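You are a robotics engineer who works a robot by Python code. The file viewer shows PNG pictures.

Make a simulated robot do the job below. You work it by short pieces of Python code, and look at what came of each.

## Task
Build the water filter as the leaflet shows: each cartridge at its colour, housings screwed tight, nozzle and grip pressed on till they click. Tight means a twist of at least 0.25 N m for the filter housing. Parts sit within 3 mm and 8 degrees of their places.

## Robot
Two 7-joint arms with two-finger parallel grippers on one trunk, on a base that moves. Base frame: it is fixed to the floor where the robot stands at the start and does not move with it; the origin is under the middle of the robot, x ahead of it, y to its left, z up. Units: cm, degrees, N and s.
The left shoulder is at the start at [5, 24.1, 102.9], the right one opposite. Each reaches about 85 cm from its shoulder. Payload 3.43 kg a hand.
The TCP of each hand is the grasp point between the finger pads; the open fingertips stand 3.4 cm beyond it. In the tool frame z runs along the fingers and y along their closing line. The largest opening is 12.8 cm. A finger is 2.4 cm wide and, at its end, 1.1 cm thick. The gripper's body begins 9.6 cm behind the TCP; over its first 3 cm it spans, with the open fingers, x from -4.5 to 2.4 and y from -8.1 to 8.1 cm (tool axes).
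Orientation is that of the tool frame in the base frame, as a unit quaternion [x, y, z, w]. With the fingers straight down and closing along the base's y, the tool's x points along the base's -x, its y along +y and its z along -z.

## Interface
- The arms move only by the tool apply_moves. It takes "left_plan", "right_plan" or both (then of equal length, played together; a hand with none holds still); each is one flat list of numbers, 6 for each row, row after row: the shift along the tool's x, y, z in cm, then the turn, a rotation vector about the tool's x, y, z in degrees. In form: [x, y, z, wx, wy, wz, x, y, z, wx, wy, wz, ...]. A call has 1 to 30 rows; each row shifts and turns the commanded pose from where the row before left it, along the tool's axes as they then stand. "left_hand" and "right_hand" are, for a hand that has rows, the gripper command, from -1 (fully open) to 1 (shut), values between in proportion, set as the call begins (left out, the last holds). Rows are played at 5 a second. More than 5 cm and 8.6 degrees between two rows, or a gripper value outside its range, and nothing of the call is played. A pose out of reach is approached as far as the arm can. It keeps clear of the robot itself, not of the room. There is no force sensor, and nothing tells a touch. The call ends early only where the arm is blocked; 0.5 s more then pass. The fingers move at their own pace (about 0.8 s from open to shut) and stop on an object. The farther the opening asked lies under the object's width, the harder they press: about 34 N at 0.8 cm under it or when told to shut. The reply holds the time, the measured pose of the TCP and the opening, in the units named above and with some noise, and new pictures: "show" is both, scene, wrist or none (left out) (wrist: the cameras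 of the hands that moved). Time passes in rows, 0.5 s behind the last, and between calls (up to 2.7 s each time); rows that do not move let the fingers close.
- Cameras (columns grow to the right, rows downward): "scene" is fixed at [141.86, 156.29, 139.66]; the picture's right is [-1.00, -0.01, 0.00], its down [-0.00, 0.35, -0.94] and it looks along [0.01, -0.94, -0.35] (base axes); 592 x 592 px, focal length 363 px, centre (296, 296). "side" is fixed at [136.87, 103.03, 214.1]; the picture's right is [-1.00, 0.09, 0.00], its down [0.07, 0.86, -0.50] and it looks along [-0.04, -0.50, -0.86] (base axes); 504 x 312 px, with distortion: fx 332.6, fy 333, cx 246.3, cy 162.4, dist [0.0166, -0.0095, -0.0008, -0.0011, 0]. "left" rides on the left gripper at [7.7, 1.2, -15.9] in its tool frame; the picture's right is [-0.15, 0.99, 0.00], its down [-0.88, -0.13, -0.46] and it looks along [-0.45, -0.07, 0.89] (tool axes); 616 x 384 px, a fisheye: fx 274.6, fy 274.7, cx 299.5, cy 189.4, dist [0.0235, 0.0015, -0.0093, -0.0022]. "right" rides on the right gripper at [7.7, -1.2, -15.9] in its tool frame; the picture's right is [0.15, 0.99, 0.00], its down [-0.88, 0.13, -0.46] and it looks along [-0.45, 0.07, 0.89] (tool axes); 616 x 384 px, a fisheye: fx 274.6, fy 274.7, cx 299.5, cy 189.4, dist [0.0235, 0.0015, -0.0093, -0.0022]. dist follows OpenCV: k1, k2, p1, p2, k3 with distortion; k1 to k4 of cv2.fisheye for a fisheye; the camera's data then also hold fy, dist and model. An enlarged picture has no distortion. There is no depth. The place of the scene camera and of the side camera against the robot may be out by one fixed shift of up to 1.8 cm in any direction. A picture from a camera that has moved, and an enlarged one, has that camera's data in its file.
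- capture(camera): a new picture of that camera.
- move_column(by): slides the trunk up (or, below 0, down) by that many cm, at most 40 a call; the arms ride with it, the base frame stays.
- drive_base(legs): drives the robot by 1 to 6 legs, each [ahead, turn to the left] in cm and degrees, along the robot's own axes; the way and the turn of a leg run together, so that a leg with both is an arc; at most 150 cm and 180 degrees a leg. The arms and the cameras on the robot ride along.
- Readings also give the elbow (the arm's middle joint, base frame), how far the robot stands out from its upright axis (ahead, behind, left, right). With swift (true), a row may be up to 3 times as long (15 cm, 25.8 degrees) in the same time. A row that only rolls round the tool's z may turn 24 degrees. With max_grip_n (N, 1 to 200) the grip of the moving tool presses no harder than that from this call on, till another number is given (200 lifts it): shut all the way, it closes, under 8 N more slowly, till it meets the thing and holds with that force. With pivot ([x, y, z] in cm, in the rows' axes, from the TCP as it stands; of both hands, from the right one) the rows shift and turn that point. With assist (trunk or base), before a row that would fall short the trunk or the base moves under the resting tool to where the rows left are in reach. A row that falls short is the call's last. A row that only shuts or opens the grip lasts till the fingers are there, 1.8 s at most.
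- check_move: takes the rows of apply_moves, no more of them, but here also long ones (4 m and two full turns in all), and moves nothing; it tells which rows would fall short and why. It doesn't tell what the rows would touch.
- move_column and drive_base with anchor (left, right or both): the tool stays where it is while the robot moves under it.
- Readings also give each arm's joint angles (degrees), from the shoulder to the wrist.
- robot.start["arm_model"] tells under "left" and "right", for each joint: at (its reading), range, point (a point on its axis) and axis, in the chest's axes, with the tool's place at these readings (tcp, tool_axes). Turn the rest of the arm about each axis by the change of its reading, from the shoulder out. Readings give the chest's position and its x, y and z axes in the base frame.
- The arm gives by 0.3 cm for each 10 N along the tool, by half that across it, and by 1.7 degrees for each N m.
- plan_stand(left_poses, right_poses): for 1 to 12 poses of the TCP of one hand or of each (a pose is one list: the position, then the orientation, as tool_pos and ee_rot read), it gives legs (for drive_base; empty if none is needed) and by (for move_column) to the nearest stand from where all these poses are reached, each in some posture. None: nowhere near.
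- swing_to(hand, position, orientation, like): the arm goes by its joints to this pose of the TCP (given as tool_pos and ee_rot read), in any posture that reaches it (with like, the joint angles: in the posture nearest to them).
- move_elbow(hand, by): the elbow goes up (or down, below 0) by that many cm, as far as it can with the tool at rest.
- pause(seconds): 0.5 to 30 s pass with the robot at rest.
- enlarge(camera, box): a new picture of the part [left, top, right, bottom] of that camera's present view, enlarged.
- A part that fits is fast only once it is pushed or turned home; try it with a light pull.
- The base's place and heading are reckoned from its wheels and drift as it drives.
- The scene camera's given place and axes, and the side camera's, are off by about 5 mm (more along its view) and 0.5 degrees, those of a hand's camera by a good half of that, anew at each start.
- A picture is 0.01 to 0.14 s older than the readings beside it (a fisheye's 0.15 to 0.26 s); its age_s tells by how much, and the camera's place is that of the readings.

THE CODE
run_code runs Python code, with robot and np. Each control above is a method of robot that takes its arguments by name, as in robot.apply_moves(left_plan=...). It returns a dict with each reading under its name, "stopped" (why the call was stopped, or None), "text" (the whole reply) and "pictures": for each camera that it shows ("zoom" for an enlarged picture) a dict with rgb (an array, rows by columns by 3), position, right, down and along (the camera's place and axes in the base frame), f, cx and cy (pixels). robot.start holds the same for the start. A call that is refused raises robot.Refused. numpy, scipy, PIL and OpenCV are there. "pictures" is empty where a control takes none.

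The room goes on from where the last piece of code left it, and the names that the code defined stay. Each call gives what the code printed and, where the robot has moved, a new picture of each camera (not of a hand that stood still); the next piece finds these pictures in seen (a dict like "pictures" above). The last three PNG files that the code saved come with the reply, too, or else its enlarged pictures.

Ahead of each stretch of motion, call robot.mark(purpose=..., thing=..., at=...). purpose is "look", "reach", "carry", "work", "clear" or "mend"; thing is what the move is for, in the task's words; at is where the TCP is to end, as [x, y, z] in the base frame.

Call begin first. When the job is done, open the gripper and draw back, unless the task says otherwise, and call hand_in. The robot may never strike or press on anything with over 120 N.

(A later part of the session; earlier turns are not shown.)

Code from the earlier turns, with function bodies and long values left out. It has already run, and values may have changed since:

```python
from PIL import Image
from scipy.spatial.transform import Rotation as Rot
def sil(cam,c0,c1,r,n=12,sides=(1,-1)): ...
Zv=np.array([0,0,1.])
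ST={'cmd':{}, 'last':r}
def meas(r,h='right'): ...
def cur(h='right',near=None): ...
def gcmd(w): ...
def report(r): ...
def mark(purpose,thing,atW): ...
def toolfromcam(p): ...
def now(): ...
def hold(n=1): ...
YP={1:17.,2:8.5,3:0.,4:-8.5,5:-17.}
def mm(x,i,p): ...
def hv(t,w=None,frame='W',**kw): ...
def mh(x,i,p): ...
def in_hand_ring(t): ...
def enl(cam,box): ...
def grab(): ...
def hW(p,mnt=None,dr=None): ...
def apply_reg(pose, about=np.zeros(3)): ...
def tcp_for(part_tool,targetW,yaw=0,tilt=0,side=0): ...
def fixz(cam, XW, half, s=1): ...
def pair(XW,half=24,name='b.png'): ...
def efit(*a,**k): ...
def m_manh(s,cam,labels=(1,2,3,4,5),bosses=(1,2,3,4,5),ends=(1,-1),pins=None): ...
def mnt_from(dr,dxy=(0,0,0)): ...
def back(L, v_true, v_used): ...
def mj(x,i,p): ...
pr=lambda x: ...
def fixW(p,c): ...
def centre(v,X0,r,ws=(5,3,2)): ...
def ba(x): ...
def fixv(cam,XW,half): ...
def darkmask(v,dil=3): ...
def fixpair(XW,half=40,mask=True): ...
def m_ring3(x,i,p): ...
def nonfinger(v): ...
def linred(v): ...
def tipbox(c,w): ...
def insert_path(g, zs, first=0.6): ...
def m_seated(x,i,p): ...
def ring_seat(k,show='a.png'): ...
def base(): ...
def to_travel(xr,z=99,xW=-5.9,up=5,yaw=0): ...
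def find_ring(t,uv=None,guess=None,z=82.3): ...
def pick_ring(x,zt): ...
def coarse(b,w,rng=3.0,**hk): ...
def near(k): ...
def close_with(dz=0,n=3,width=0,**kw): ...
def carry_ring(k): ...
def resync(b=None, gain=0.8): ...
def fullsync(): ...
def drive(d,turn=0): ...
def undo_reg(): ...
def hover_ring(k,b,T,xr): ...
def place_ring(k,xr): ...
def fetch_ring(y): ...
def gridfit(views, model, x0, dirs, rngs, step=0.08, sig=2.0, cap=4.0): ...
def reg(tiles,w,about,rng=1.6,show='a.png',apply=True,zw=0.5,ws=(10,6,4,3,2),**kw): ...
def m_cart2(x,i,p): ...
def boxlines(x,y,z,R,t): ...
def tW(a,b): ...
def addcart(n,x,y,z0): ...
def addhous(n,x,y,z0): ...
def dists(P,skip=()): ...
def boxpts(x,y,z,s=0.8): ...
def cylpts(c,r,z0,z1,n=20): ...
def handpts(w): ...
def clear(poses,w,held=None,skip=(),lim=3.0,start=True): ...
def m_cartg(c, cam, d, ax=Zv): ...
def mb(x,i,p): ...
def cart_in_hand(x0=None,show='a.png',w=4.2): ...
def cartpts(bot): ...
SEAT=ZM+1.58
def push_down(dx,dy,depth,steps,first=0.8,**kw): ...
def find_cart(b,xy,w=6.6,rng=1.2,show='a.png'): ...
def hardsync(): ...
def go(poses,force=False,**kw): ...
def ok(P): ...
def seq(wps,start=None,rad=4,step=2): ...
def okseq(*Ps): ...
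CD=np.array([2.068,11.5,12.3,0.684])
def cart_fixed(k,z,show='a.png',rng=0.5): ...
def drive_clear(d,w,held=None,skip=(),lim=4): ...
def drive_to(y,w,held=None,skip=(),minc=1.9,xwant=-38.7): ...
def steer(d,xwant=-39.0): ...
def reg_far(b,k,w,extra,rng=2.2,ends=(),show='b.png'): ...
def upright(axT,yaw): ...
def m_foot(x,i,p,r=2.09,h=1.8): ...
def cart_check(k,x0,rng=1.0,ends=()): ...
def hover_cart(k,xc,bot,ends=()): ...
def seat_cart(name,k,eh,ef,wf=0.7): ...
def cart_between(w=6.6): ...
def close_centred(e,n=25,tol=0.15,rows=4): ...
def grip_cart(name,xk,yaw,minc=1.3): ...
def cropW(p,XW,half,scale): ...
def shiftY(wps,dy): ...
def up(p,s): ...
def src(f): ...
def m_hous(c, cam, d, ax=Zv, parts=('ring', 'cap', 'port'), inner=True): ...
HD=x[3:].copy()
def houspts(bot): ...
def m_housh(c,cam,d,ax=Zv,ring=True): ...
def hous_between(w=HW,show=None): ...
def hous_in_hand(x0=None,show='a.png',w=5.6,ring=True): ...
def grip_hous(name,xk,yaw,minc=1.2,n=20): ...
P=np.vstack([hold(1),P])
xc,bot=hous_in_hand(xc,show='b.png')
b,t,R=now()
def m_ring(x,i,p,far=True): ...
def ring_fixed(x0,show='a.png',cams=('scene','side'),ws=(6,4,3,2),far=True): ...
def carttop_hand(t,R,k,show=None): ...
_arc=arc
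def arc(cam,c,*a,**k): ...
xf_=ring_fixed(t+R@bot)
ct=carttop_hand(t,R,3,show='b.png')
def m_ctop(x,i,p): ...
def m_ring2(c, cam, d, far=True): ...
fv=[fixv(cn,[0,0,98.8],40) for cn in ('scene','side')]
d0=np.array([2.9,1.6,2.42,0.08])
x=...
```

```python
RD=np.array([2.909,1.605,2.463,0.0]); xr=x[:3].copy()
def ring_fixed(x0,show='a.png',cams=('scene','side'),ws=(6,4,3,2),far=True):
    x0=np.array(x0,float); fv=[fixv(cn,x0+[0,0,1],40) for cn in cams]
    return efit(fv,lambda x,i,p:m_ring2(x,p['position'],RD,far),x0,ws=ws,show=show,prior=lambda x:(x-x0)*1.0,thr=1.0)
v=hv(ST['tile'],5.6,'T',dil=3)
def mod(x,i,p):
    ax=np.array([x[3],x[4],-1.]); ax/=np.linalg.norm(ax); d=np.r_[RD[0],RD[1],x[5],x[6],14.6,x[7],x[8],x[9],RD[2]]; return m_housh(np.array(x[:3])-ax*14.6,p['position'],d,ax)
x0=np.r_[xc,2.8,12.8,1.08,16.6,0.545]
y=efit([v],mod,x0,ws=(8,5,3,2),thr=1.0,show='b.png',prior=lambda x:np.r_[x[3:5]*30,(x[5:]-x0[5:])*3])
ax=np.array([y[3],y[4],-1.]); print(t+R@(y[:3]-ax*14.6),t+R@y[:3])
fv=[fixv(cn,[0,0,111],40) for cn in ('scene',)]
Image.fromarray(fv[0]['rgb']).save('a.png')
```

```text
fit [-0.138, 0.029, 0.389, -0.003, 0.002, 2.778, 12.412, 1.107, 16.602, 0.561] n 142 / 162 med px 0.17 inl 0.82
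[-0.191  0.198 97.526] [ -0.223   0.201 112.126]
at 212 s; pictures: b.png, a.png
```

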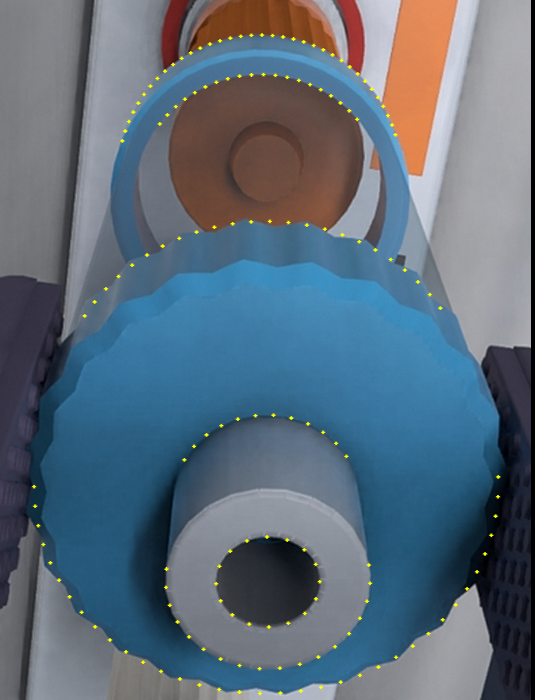

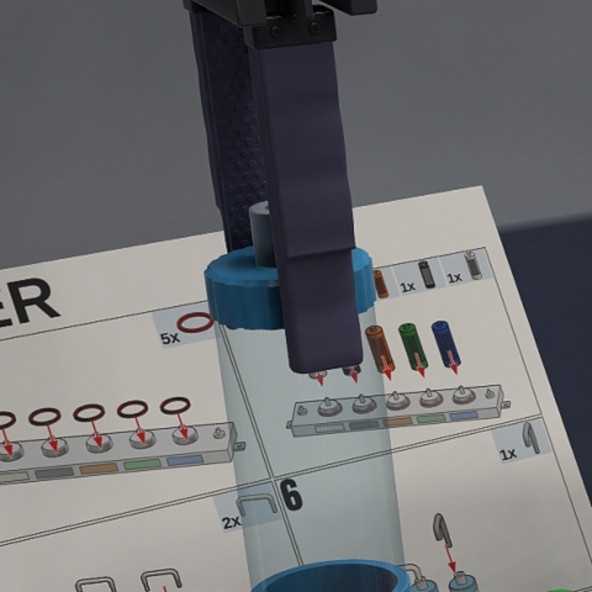

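```python
y=efit([v],mod,y,ws=(4,3,2),thr=1.0,prior=lambda x:np.r_[(x[2]-0.25)*100,x[3:5]*100,(x[5:]-x0[5:])*3])
HDh=np.r_[RD[0],RD[1],y[5],y[6],14.6,y[7],y[8],y[9],RD[2]]; HH=14.6
xc,bot=hous_in_hand(y[:5],show=None)
depth=xr[2]-(SEAT+0.55)
g=cur()+[-0.02,-0.16,-depth,0,0,0]
zs=np.array([0.6,1.5,2.7,4.5,6.8,9.0,10.8,11.9,depth,depth]); 
P=insert_path(g,depth-zs,first=0.8); print(ok(P))
mark('carry','filter housing',g); r=go(P)
b,t,R=now(); xr=ring_fixed([0,0,SEAT+0.55]); xc,bot=hous_in_hand(xc,show='b.png'); print(t+R@bot)
```

```text
fit [-0.07, 0.017, 0.25, -0.0, 0.002, 2.75, 12.399, 1.096, 16.597, 0.555] n 141 / 162 med px 0.17 inl 0.83
grid [-0.01  0.01  0.06] score 545 next 431
fit [-0.071, 0.017, 0.252, -0.0, 0.002] n 141 / 162 med px 0.17 inl 0.84
top [-0.071  0.017  0.252] bottom [-0.07  -0.008 14.852] tilt deg [-0.006  0.1  ]
OK
t 214.1 stopped: None 
 tcp [ -0.22   -0.095 100.059] [ 0.248  0.108 -0.038] | meas-cmd [-0.158  0.02   0.081] [ 0.248 -0.063  0.076] | w 5.63
 q [94.4, 51.8, -91.7, 72.4, -88.1, 92.4, -159.3] elbow [  8.617 -28.755 122.219] chest [-38.57  -54.732 120.909]
now [ -0.03   -0.105 100.13 ] [ 0.029  0.174 -0.118] | -cmd [0.032 0.01  0.152] [ 0.029  0.003 -0.004]
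fit [0.135, 0.058, 85.308] n 193 / 212 med px 0.22 inl 0.91
grid [-0.01  0.01  0.06] score 576 next 419
fit [-0.065, 0.016, 0.237, -0.0, 0.002] n 143 / 162 med px 0.21 inl 0.84
top [-0.065  0.016  0.237] bottom [-0.064 -0.01  14.837] tilt deg [-0.003  0.101]
[ 0.011  0.004 85.293]
at 214 s; pictures: scene, right, side, a.png, b.png
```

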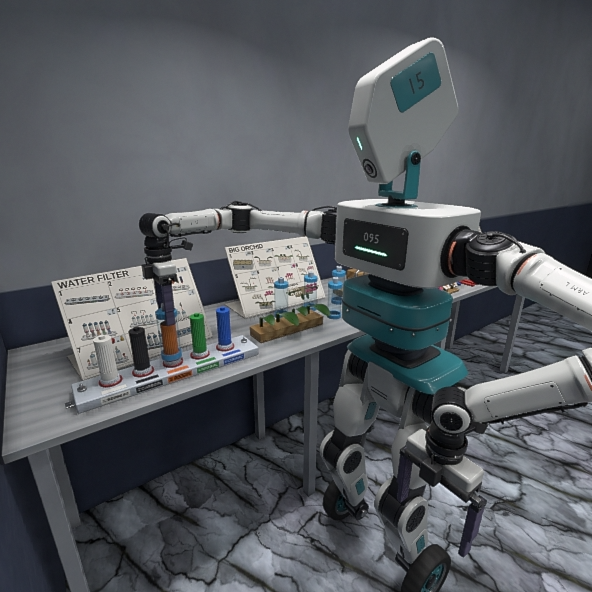

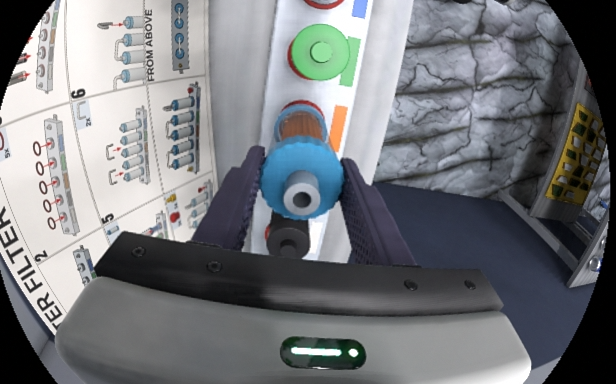

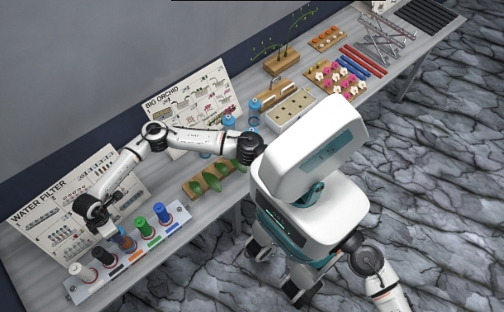

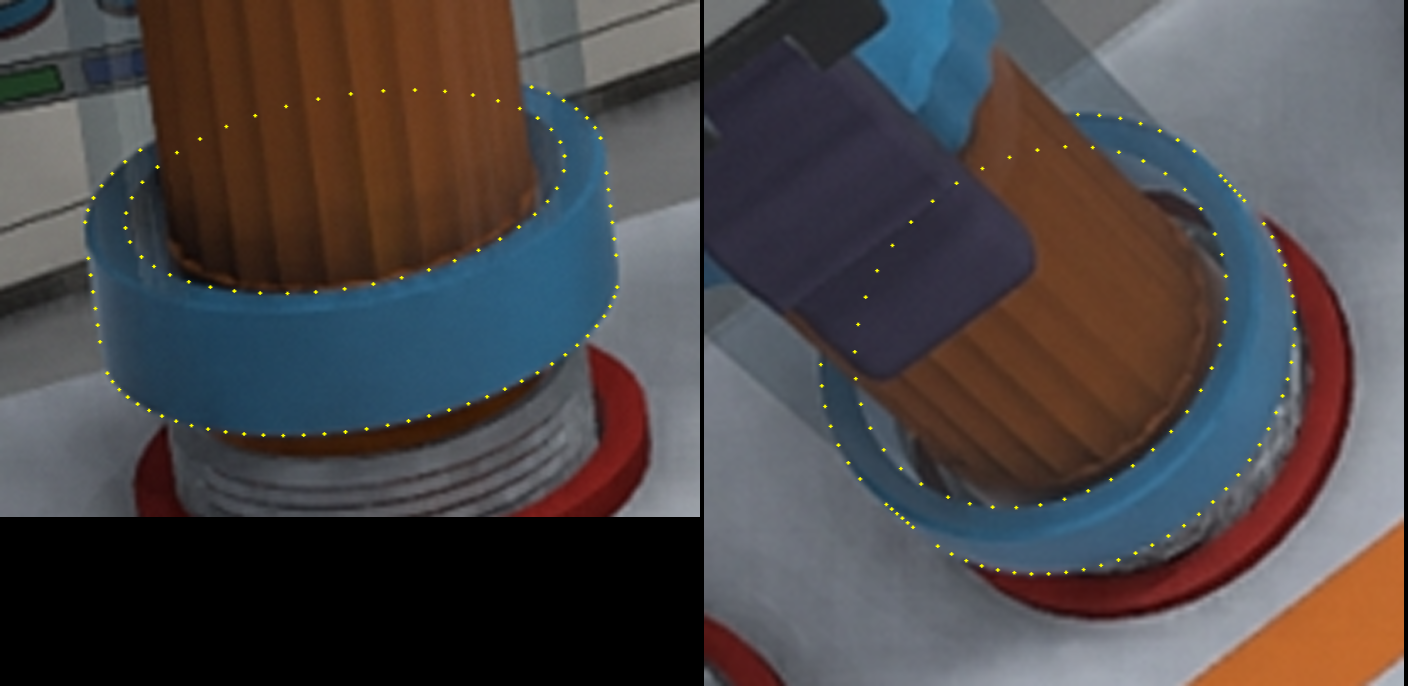

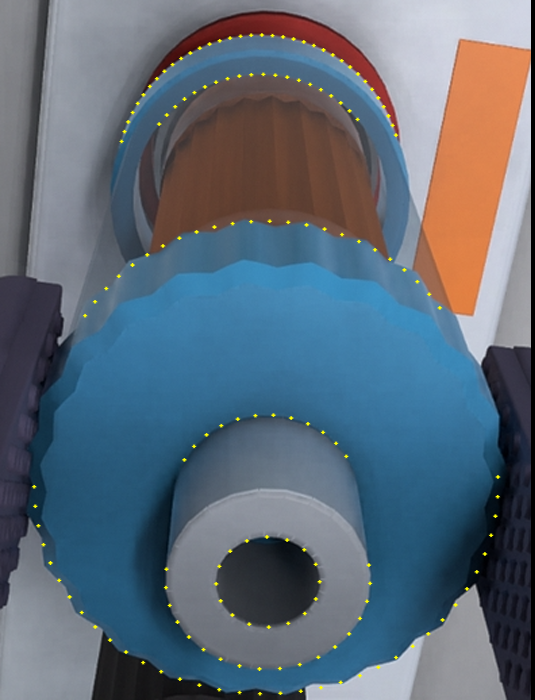

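```python
mark('work','filter housing',cur()[:3]-[0,0,1.1])
r=push_down(-0.12,-0.03,1.1,[0.15,0.45,0.75,1.0,1.0],first=0.9)
b,t,R=now(); xr=ring_fixed([0,0,84.3],ws=(10,6,4,3,2)); xc,bot=hous_in_hand(xc,show='b.png'); print(t+R@bot)
```

```text
t 215.3 stopped: None 
 tcp [-0.339 -0.051 99.089] [ 0.102  0.216 -0.076] | meas-cmd [-0.157  0.094  0.211] [0.102 0.045 0.038] | w 5.63
 q [92.9, 51.9, -92.3, 72.9, -88.5, 90.5, -158.9] elbow [  8.862 -28.592 122.199] chest [-38.511 -54.69  121.449]
went down 0.9699999999999989 of 1.1
now [-0.183 -0.078 99.184] [-0.051  0.132 -0.155] | -cmd [-0.002  0.067  0.306] [-0.051 -0.039 -0.041]
fit [0.025, 0.005, 84.217] n 194 / 212 med px 0.16 inl 0.92
grid [-0.01  0.01  0.06] score 583 next 443
fit [-0.071, 0.015, 0.253, -0.0, -0.0] n 140 / 162 med px 0.16 inl 0.84
top [-0.071  0.015  0.253] bottom [-0.065  0.015 14.853] tilt deg [-0.025 -0.003]
[-0.159  0.021 84.331]
at 215 s; pictures: scene, right, side, a.png, b.png
```

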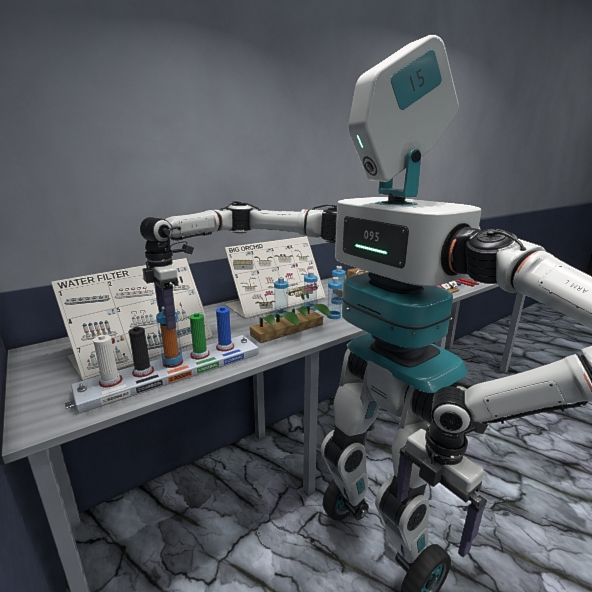

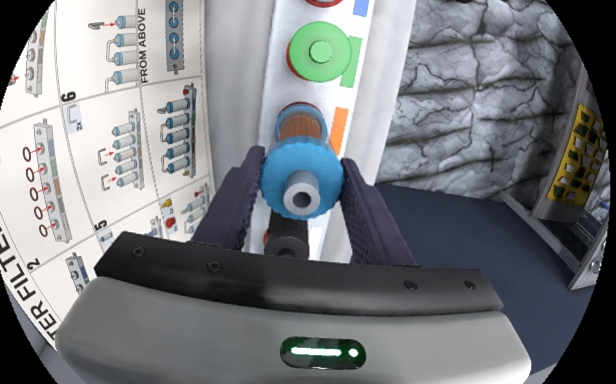

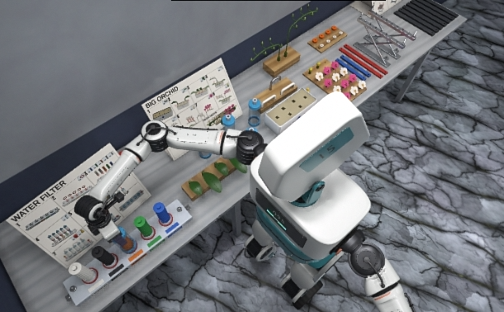

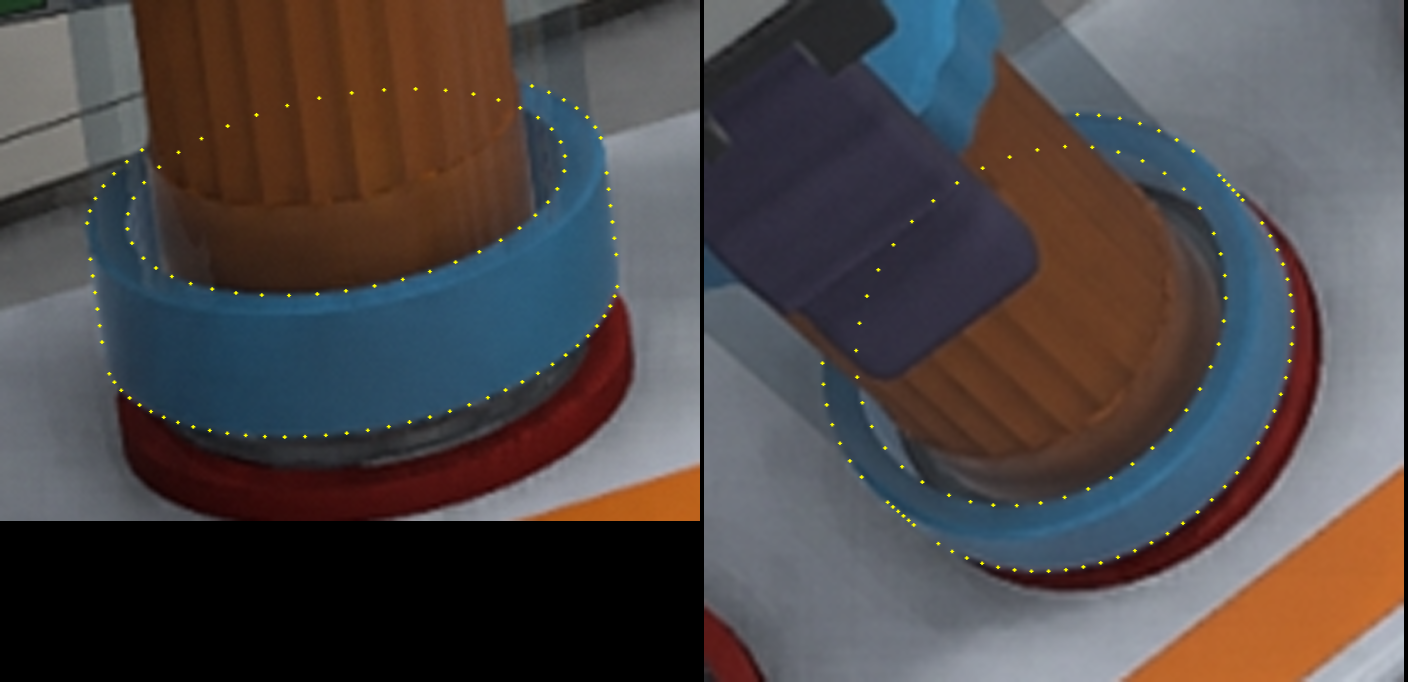

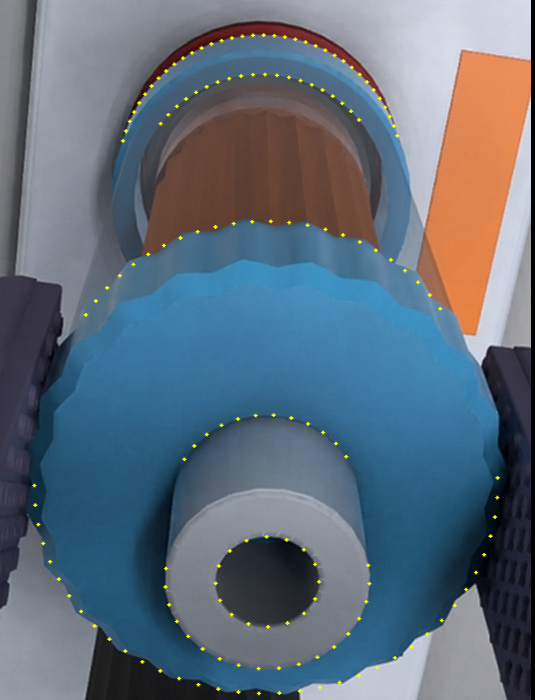

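```python
def roll(angs,dzs=None,piv=(0,0),width=None,**kw):
    dzs=np.zeros(len(angs)) if dzs is None else dzs; p,Rm=ST['cmd']['right']; rows=[]; pv=np.r_[piv[:2],0.]
    for a,dz in zip(angs,dzs):
        Q=Rot.from_euler('z',a,degrees=True).as_matrix(); s=pv-Q@pv+[0,0,dz]
        rows.append(np.r_[s,0,0,a]); p=p+Rm@s; Rm=Rm@Q
    a=dict(right_plan=np.array(rows).ravel().tolist(),**kw)
    if width is not None: a['right_hand']=gcmd(width)
    y0=cur()[3]; r=robot.apply_moves(**a); ST['cmd']['right']=(p,Rm); ST['yawright']=y0-np.sum(angs); report(r)
    if r['stopped']: print(r['text'])
    print('  turn left',r["right joints allow a turn about the tool's z of"])
    return r
def lag():
    Rm=ST['cmd']['right'][1]; b=grab(); Rc=toolfromcam(b)[1]; Rr=meas(ST['last'])[1]
    e=[np.degrees(Rot.from_matrix(Rm.T@X).as_rotvec()) for X in (Rr,Rc)]; print('  rot err (tool axes) reading',e[0],'camera',e[1]); return e
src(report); lag()
mark('work','filter housing',cur()[:3]-[0,0,0.3])
try: r=roll([0,12,22,22,22,12],[0.2,0.02,0.02,0.02,0.02,0.02],piv=xc[:2],max_grip_n=13)
except robot.Refused as ex: print('refused',ex)
lag(); xr=ring_fixed([0,0,84.1],ws=(8,6,4,3,2)); xc,bot=hous_in_hand(xc,show='b.png')
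```

```text
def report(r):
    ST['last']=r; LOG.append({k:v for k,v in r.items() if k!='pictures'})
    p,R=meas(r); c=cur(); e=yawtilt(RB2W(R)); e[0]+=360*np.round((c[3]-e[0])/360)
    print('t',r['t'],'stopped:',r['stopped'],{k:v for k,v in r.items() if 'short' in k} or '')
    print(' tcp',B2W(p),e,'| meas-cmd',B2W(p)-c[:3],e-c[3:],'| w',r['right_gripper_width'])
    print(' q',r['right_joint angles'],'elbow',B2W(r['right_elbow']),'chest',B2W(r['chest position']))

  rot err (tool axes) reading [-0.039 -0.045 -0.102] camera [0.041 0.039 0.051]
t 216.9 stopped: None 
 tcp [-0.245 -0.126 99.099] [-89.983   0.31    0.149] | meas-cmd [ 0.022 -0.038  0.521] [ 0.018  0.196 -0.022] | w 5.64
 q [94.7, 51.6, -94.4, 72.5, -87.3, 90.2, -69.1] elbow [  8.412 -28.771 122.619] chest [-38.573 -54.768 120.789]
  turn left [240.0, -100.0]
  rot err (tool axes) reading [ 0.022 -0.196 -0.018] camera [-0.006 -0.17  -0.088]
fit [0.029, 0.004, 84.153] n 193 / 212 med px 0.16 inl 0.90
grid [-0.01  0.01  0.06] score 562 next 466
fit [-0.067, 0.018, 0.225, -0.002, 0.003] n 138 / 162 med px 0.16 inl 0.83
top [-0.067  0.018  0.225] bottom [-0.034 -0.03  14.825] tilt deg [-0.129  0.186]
at 217 s; pictures: scene, right, side, a.png, b.png
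```

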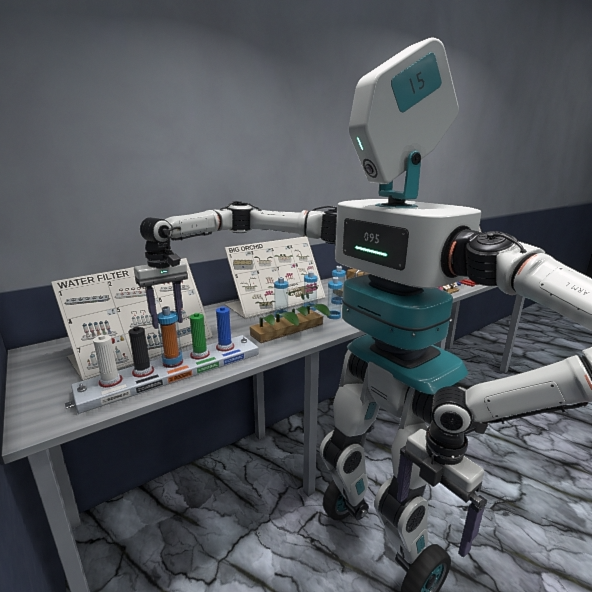

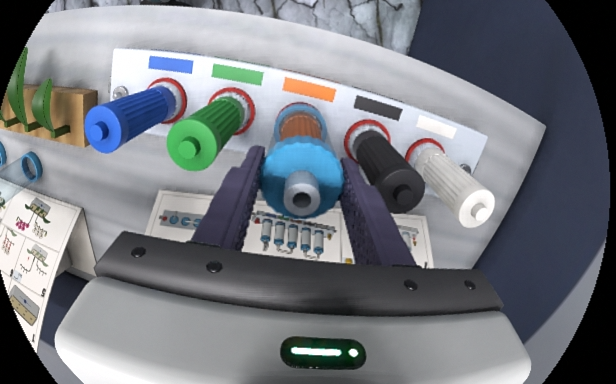

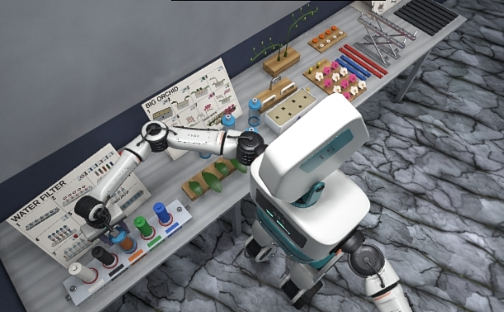

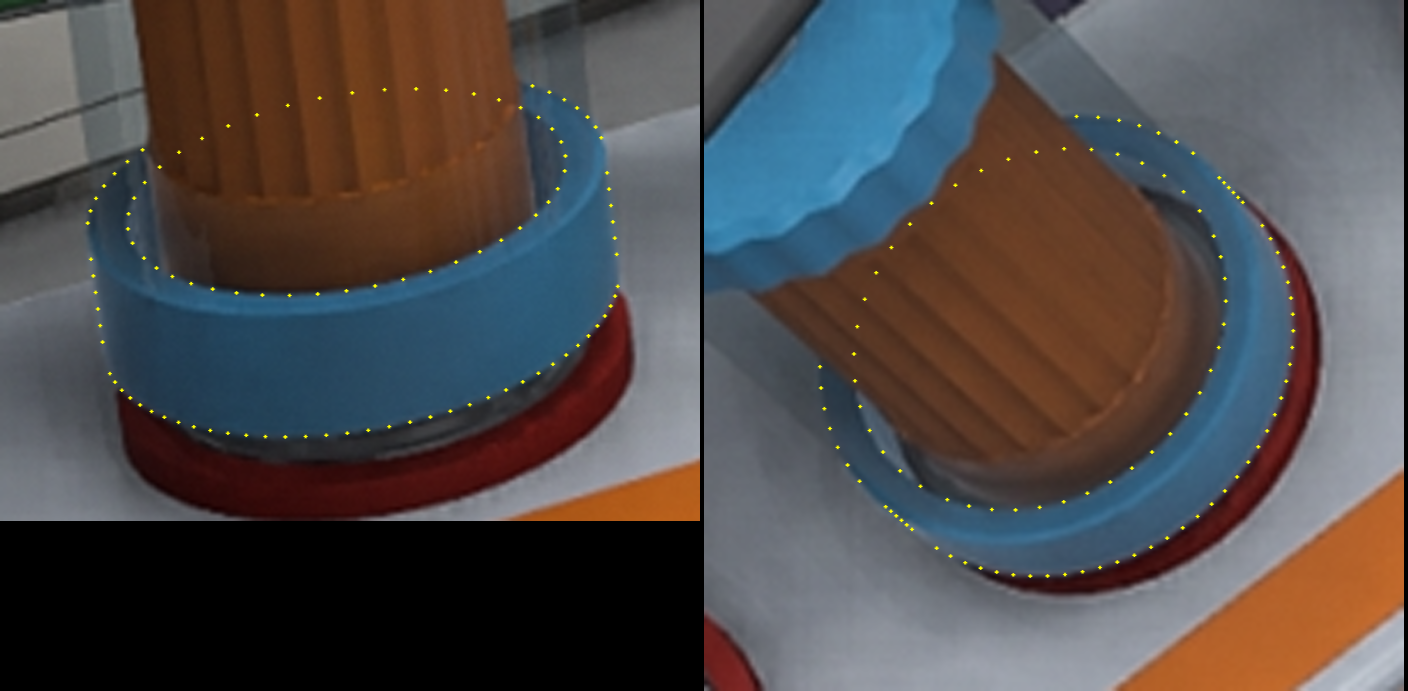

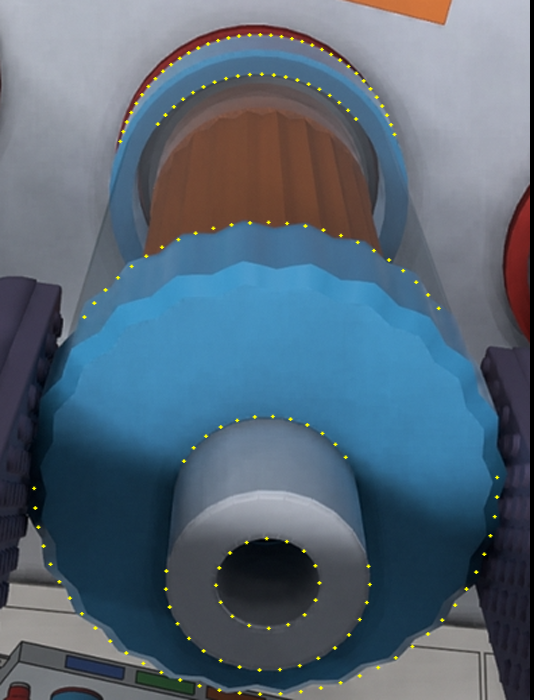

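```python
mark('work','filter housing',cur()[:3])
r=roll([14]+[23.5]*9+[9],piv=xc[:2])
lag(); xr=ring_fixed([0,0,84.0],ws=(8,6,4,3,2)); xc,bot=hous_in_hand(xc,show='b.png')
```

```text
t 219.5 stopped: None 
 tcp [-0.24  -0.168 98.839] [-324.483   -0.022    0.161] | meas-cmd [-0.094 -0.053  0.261] [ 0.017 -0.095  0.353] | w 5.63
 q [95.0, 51.6, -95.5, 72.4, -86.5, 89.5, 165.2] elbow [  8.723 -29.006 122.409] chest [-38.553 -54.823 120.989]
  turn left [0.0, -330.0]
  rot err (tool axes) reading [-0.353  0.095 -0.018] camera [-0.175  0.215  0.013]
fit [0.014, 0.009, 83.996] n 189 / 212 med px 0.19 inl 0.88
grid [-0.08  0.01  0.13] score 550 next 417
fit [-0.08, 0.019, 0.243, 0.002, 0.004] n 142 / 162 med px 0.20 inl 0.80
top [-0.08   0.019  0.243] bottom [-0.104 -0.032 14.843] tilt deg [0.096 0.201]
at 219 s; pictures: scene, right, side, a.png, b.png
```

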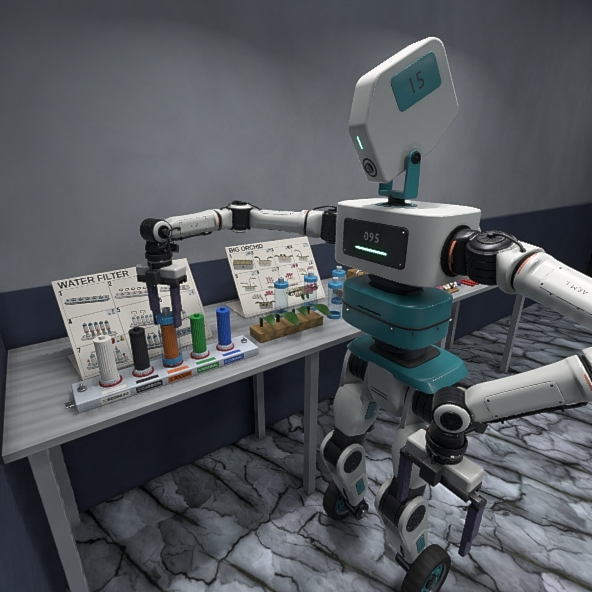

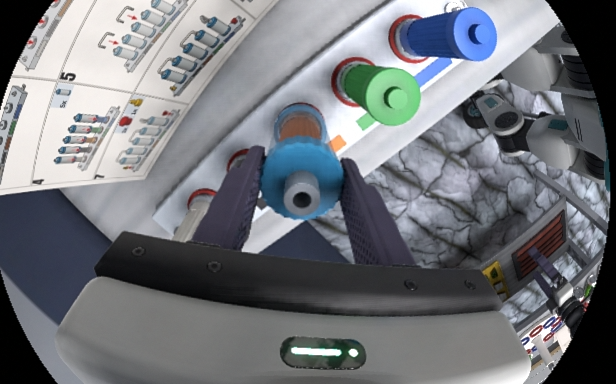

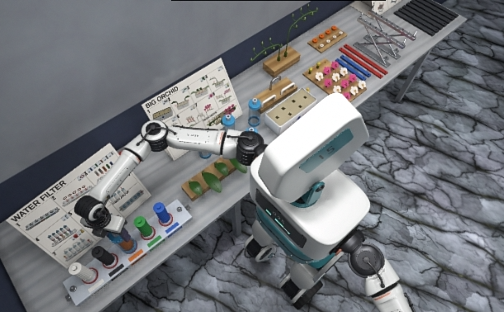

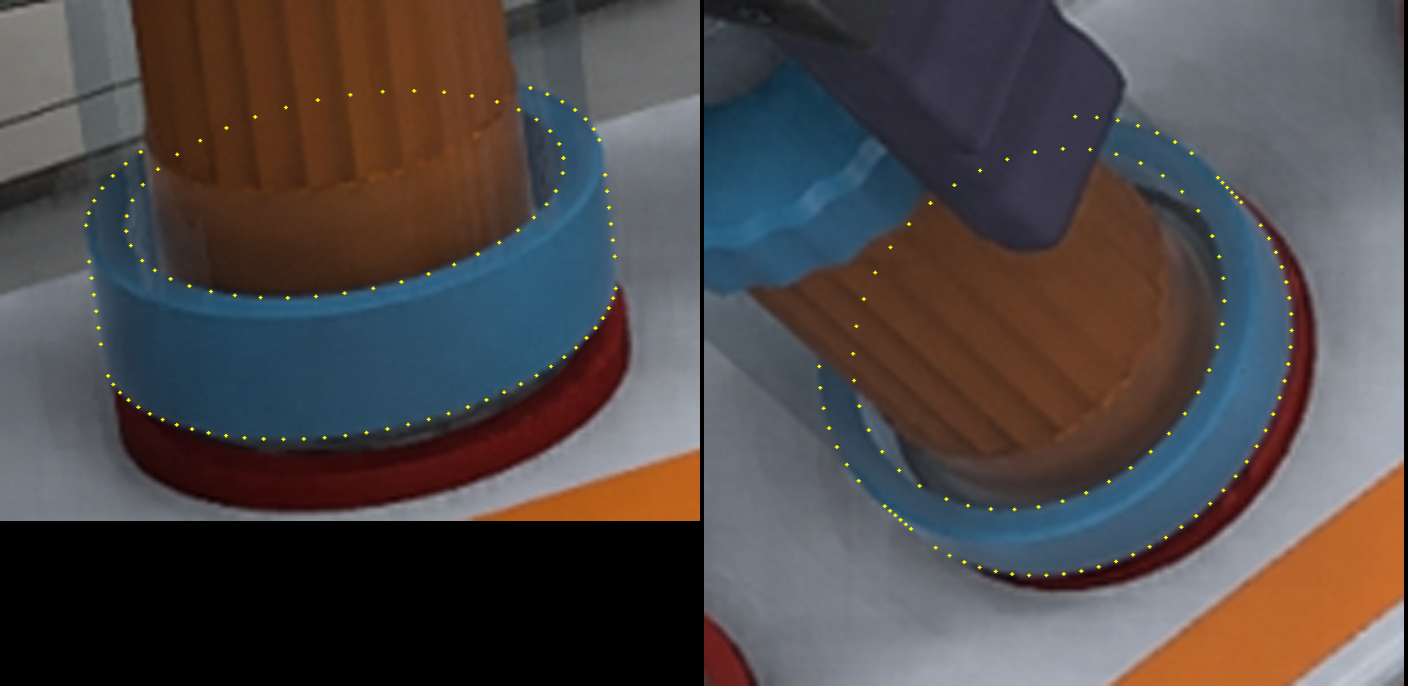

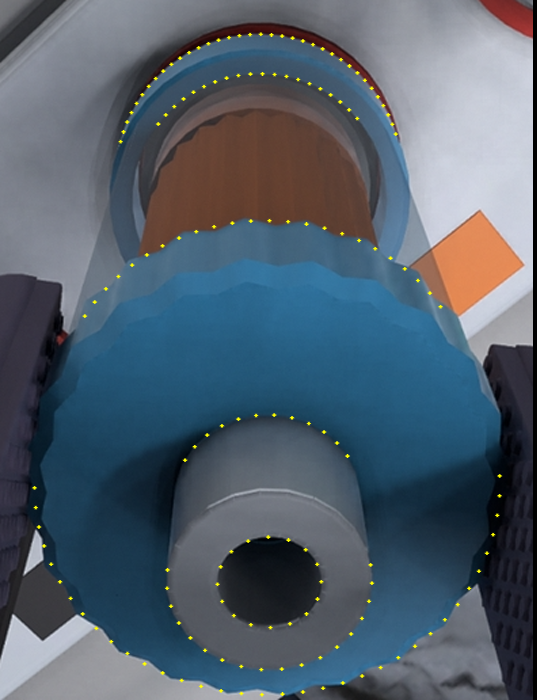

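```python
PV=np.array([-0.07,0.015])
def stroke_angles(tot,first=12,last=10):
    n=int(np.ceil((tot-first-last)/23.9)); return np.array([first]+[(tot-first-last)/n]*n+[last])
mark('work','filter housing',cur()[:3])
t0=ST['last']['t']; A_=np.r_[0,-stroke_angles(328)]
r=roll(A_,piv=PV,width=6.9); print(len(A_),'rows',r['t']-t0)
lag(); xr=ring_fixed([0,0,84.0],ws=(8,6,4,3,2),show=None); xc,bot=hous_in_hand(xc,show='b.png',w=6.9)
```

```text
t 223.6 stopped: None 
 tcp [-0.287 -0.131 98.649] [ 3.508  0.28  -0.23 ] | meas-cmd [-0.108  0.005  0.071] [ 0.008  0.116 -0.106] | w 6.92
 q [92.4, 52.0, -92.2, 73.2, -88.7, 90.0, -162.2] elbow [  8.828 -28.987 122.089] chest [-38.553 -54.759 121.339]
  turn left [330.0, -10.0]
16 rows 4.099999999999994
  rot err (tool axes) reading [ 0.106 -0.116 -0.007] camera [ 0.023  0.014 -0.013]
fit [0.014, 0.009, 83.996] n 192 / 212 med px 0.17 inl 0.92
grid [-0.01 -0.13 -0.15] score 570 next 445
fit [-0.055, -0.077, 0.009, -0.001, 0.001] n 134 / 162 med px 0.20 inl 0.90
top [-0.055 -0.077  0.009] bottom [-0.047 -0.093 14.609] tilt deg [-0.031  0.062]
at 224 s; pictures: scene, right, side, b.png
```

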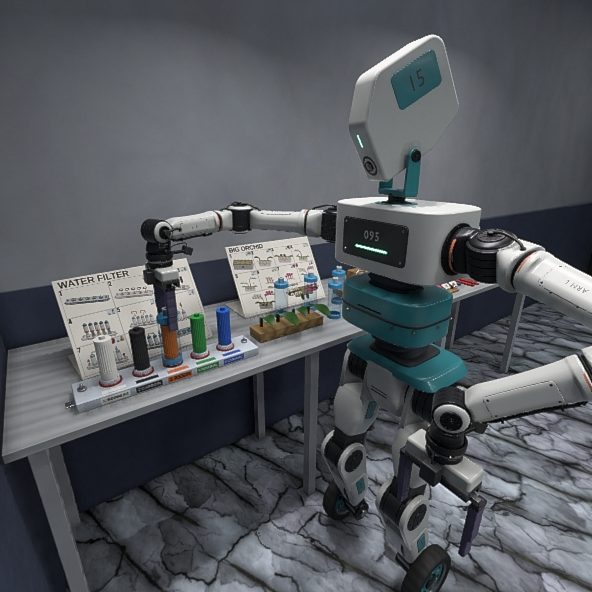

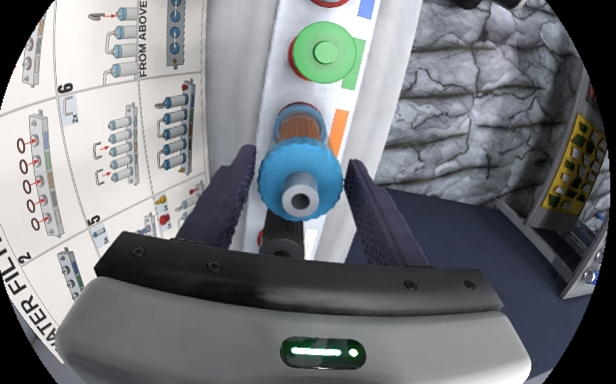

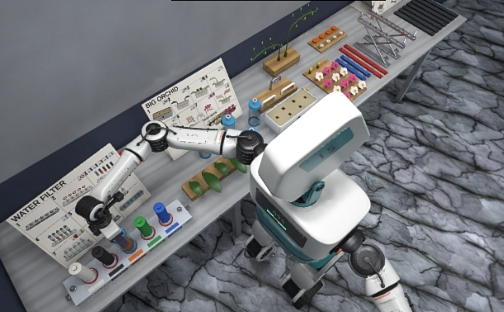

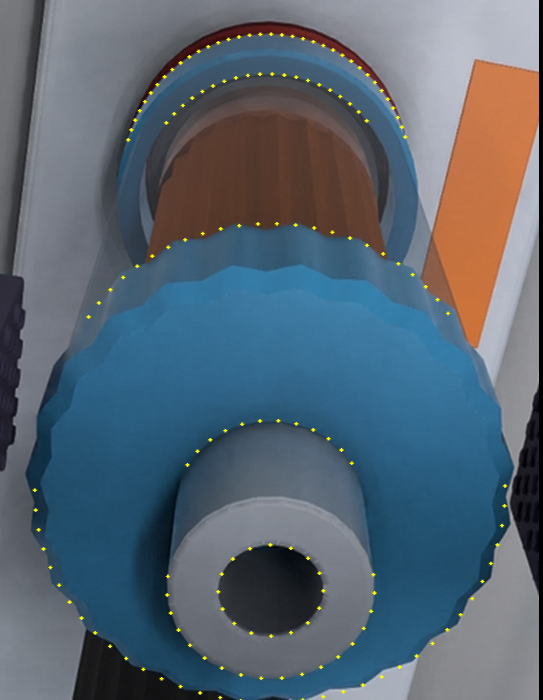

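```python
def screw(tot,piv,close=True,n=13,dz0=0.0,**kw):
    A_=stroke_angles(tot,**kw); dz=A_*0.25/360; dz[0]+=dz0
    if close: return roll(np.r_[0,A_],np.r_[0,dz],piv=piv,width=0,max_grip_n=n)
    return roll(A_,dz,piv=piv)
PV=np.array([-0.06,-0.03])
mark('work','filter housing',cur()[:3]-[0,0,0.23])
t0=ST['last']['t']; r=screw(328,PV); print(r['t']-t0)
lag(); xr=ring_fixed([0,0,83.8],ws=(8,6,4,3,2)); xc,bot=hous_in_hand(xc,show='b.png')
```

```text
t 228.0 stopped: None 
 tcp [-0.279 -0.201 98.379] [-324.804   -0.       0.   ] | meas-cmd [-0.137 -0.062  0.029] [-0.304 -0.073  0.192] | w 5.59
 q [93.9, 51.8, -94.7, 72.8, -87.4, 89.1, 165.9] elbow [  8.935 -28.548 122.459] chest [-38.511 -54.626 121.089]
  turn left [0.0, -330.0]
4.400000000000006
  rot err (tool axes) reading [-0.192  0.073  0.303] camera [-0.097 -0.008  0.365]
fit [0.01, 0.017, 83.775] n 189 / 212 med px 0.23 inl 0.89
grid [-0.01  0.08  0.06] score 543 next 438
fit [-0.082, 0.02, 0.09, 0.001, 0.001] n 135 / 162 med px 0.16 inl 0.86
top [-0.082  0.02   0.09 ] bottom [-0.096  0.01  14.69 ] tilt deg [0.056 0.038]
at 228 s; pictures: scene, right, side, a.png, b.png
```

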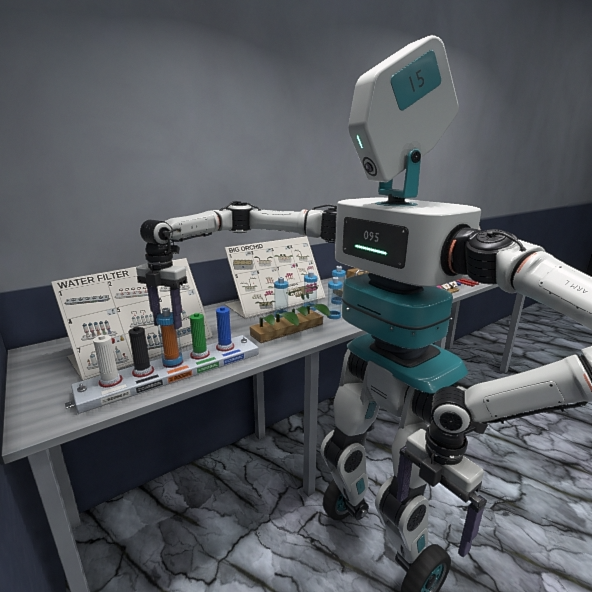

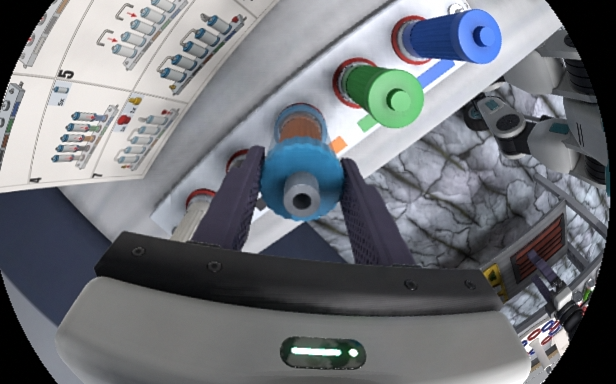

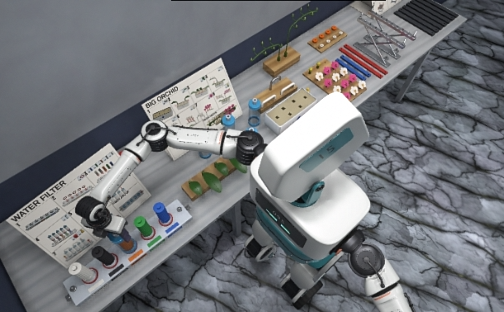

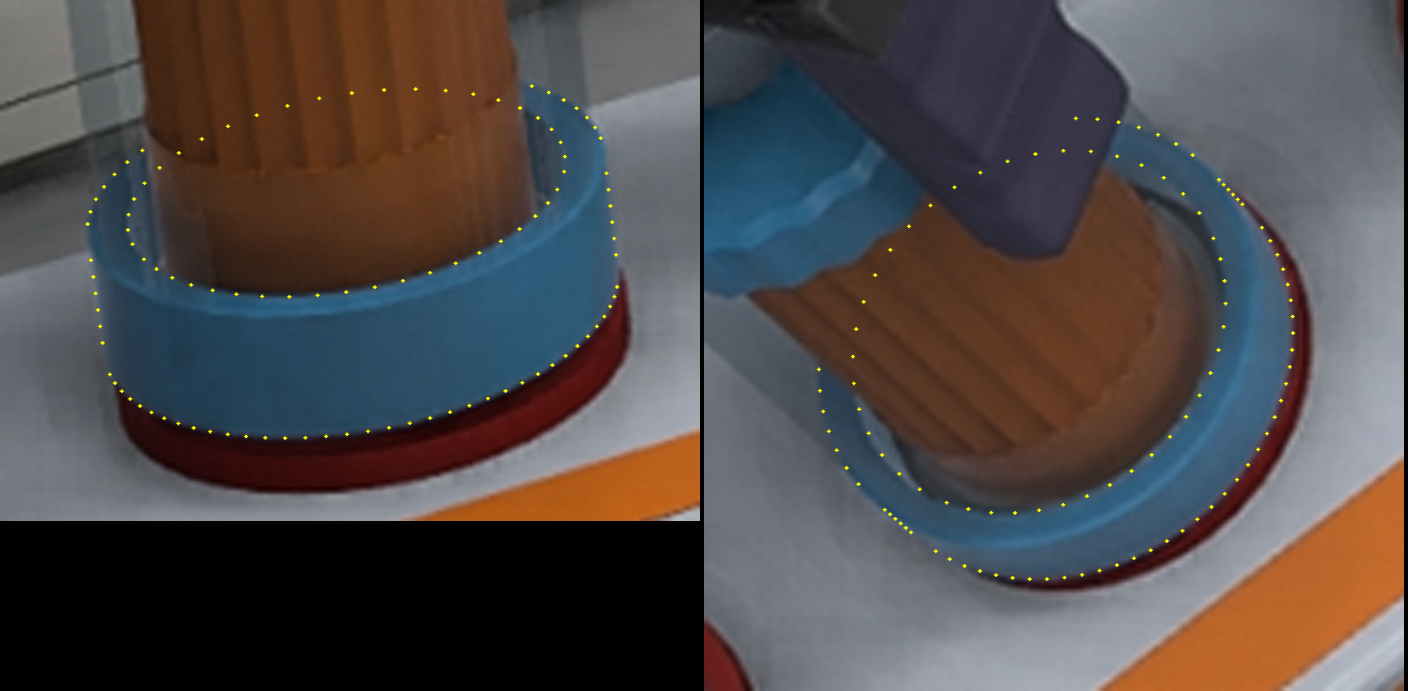

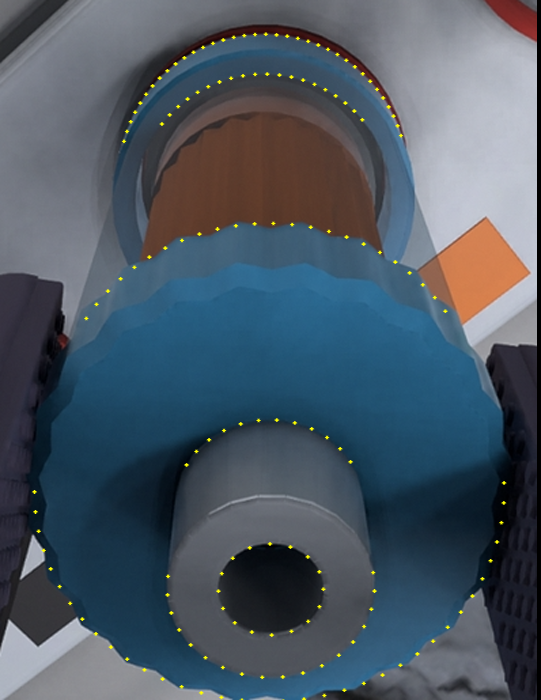

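```python
def windback(tot,piv,w=6.9): return roll(np.r_[0,-stroke_angles(tot)],piv=piv,width=w)
mark('work','filter housing',cur()[:3]-[0,0,0.23])
r=windback(328,PV); r=screw(328,PV,last=6)
lag(); xr=ring_fixed([0,0,83.6],ws=(8,6,4,3,2)); xc,bot=hous_in_hand(xc,show='b.png')
```

```text
t 232.2 stopped: None 
 tcp [-0.317 -0.12  98.319] [3.4   0.296 0.132] | meas-cmd [-0.138  0.015 -0.031] [-0.1    0.132  0.256] | w 6.95
 q [92.9, 52.0, -93.2, 73.0, -88.0, 89.4, -162.3] elbow [  8.586 -28.922 122.279] chest [-38.539 -54.693 121.119]
  turn left [330.0, -10.0]
t 236.8 stopped: None 
 tcp [-0.279 -0.137 98.019] [-324.964    0.023   -0.16 ] | meas-cmd [-0.137  0.002 -0.104] [-0.464 -0.05   0.032] | w 5.64
 q [95.3, 51.7, -97.0, 72.7, -86.1, 88.3, 165.8] elbow [  8.678 -28.791 122.549] chest [-38.451 -54.712 120.799]
  turn left [0.0, -330.0]
  rot err (tool axes) reading [-0.031  0.051  0.464] camera [-0.112  0.105  0.423]
fit [-0.024, 0.026, 83.57] n 189 / 212 med px 0.24 inl 0.85
grid [-0.01  0.01 -0.01] score 529 next 393
fit [-0.026, 0.01, -0.109, 0.004, 0.001] n 131 / 162 med px 0.20 inl 0.91
top [-0.026  0.01  -0.109] bottom [-0.091 -0.001 14.491] tilt deg [0.252 0.042]
at 237 s; pictures: scene, right, side, a.png, b.png
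```

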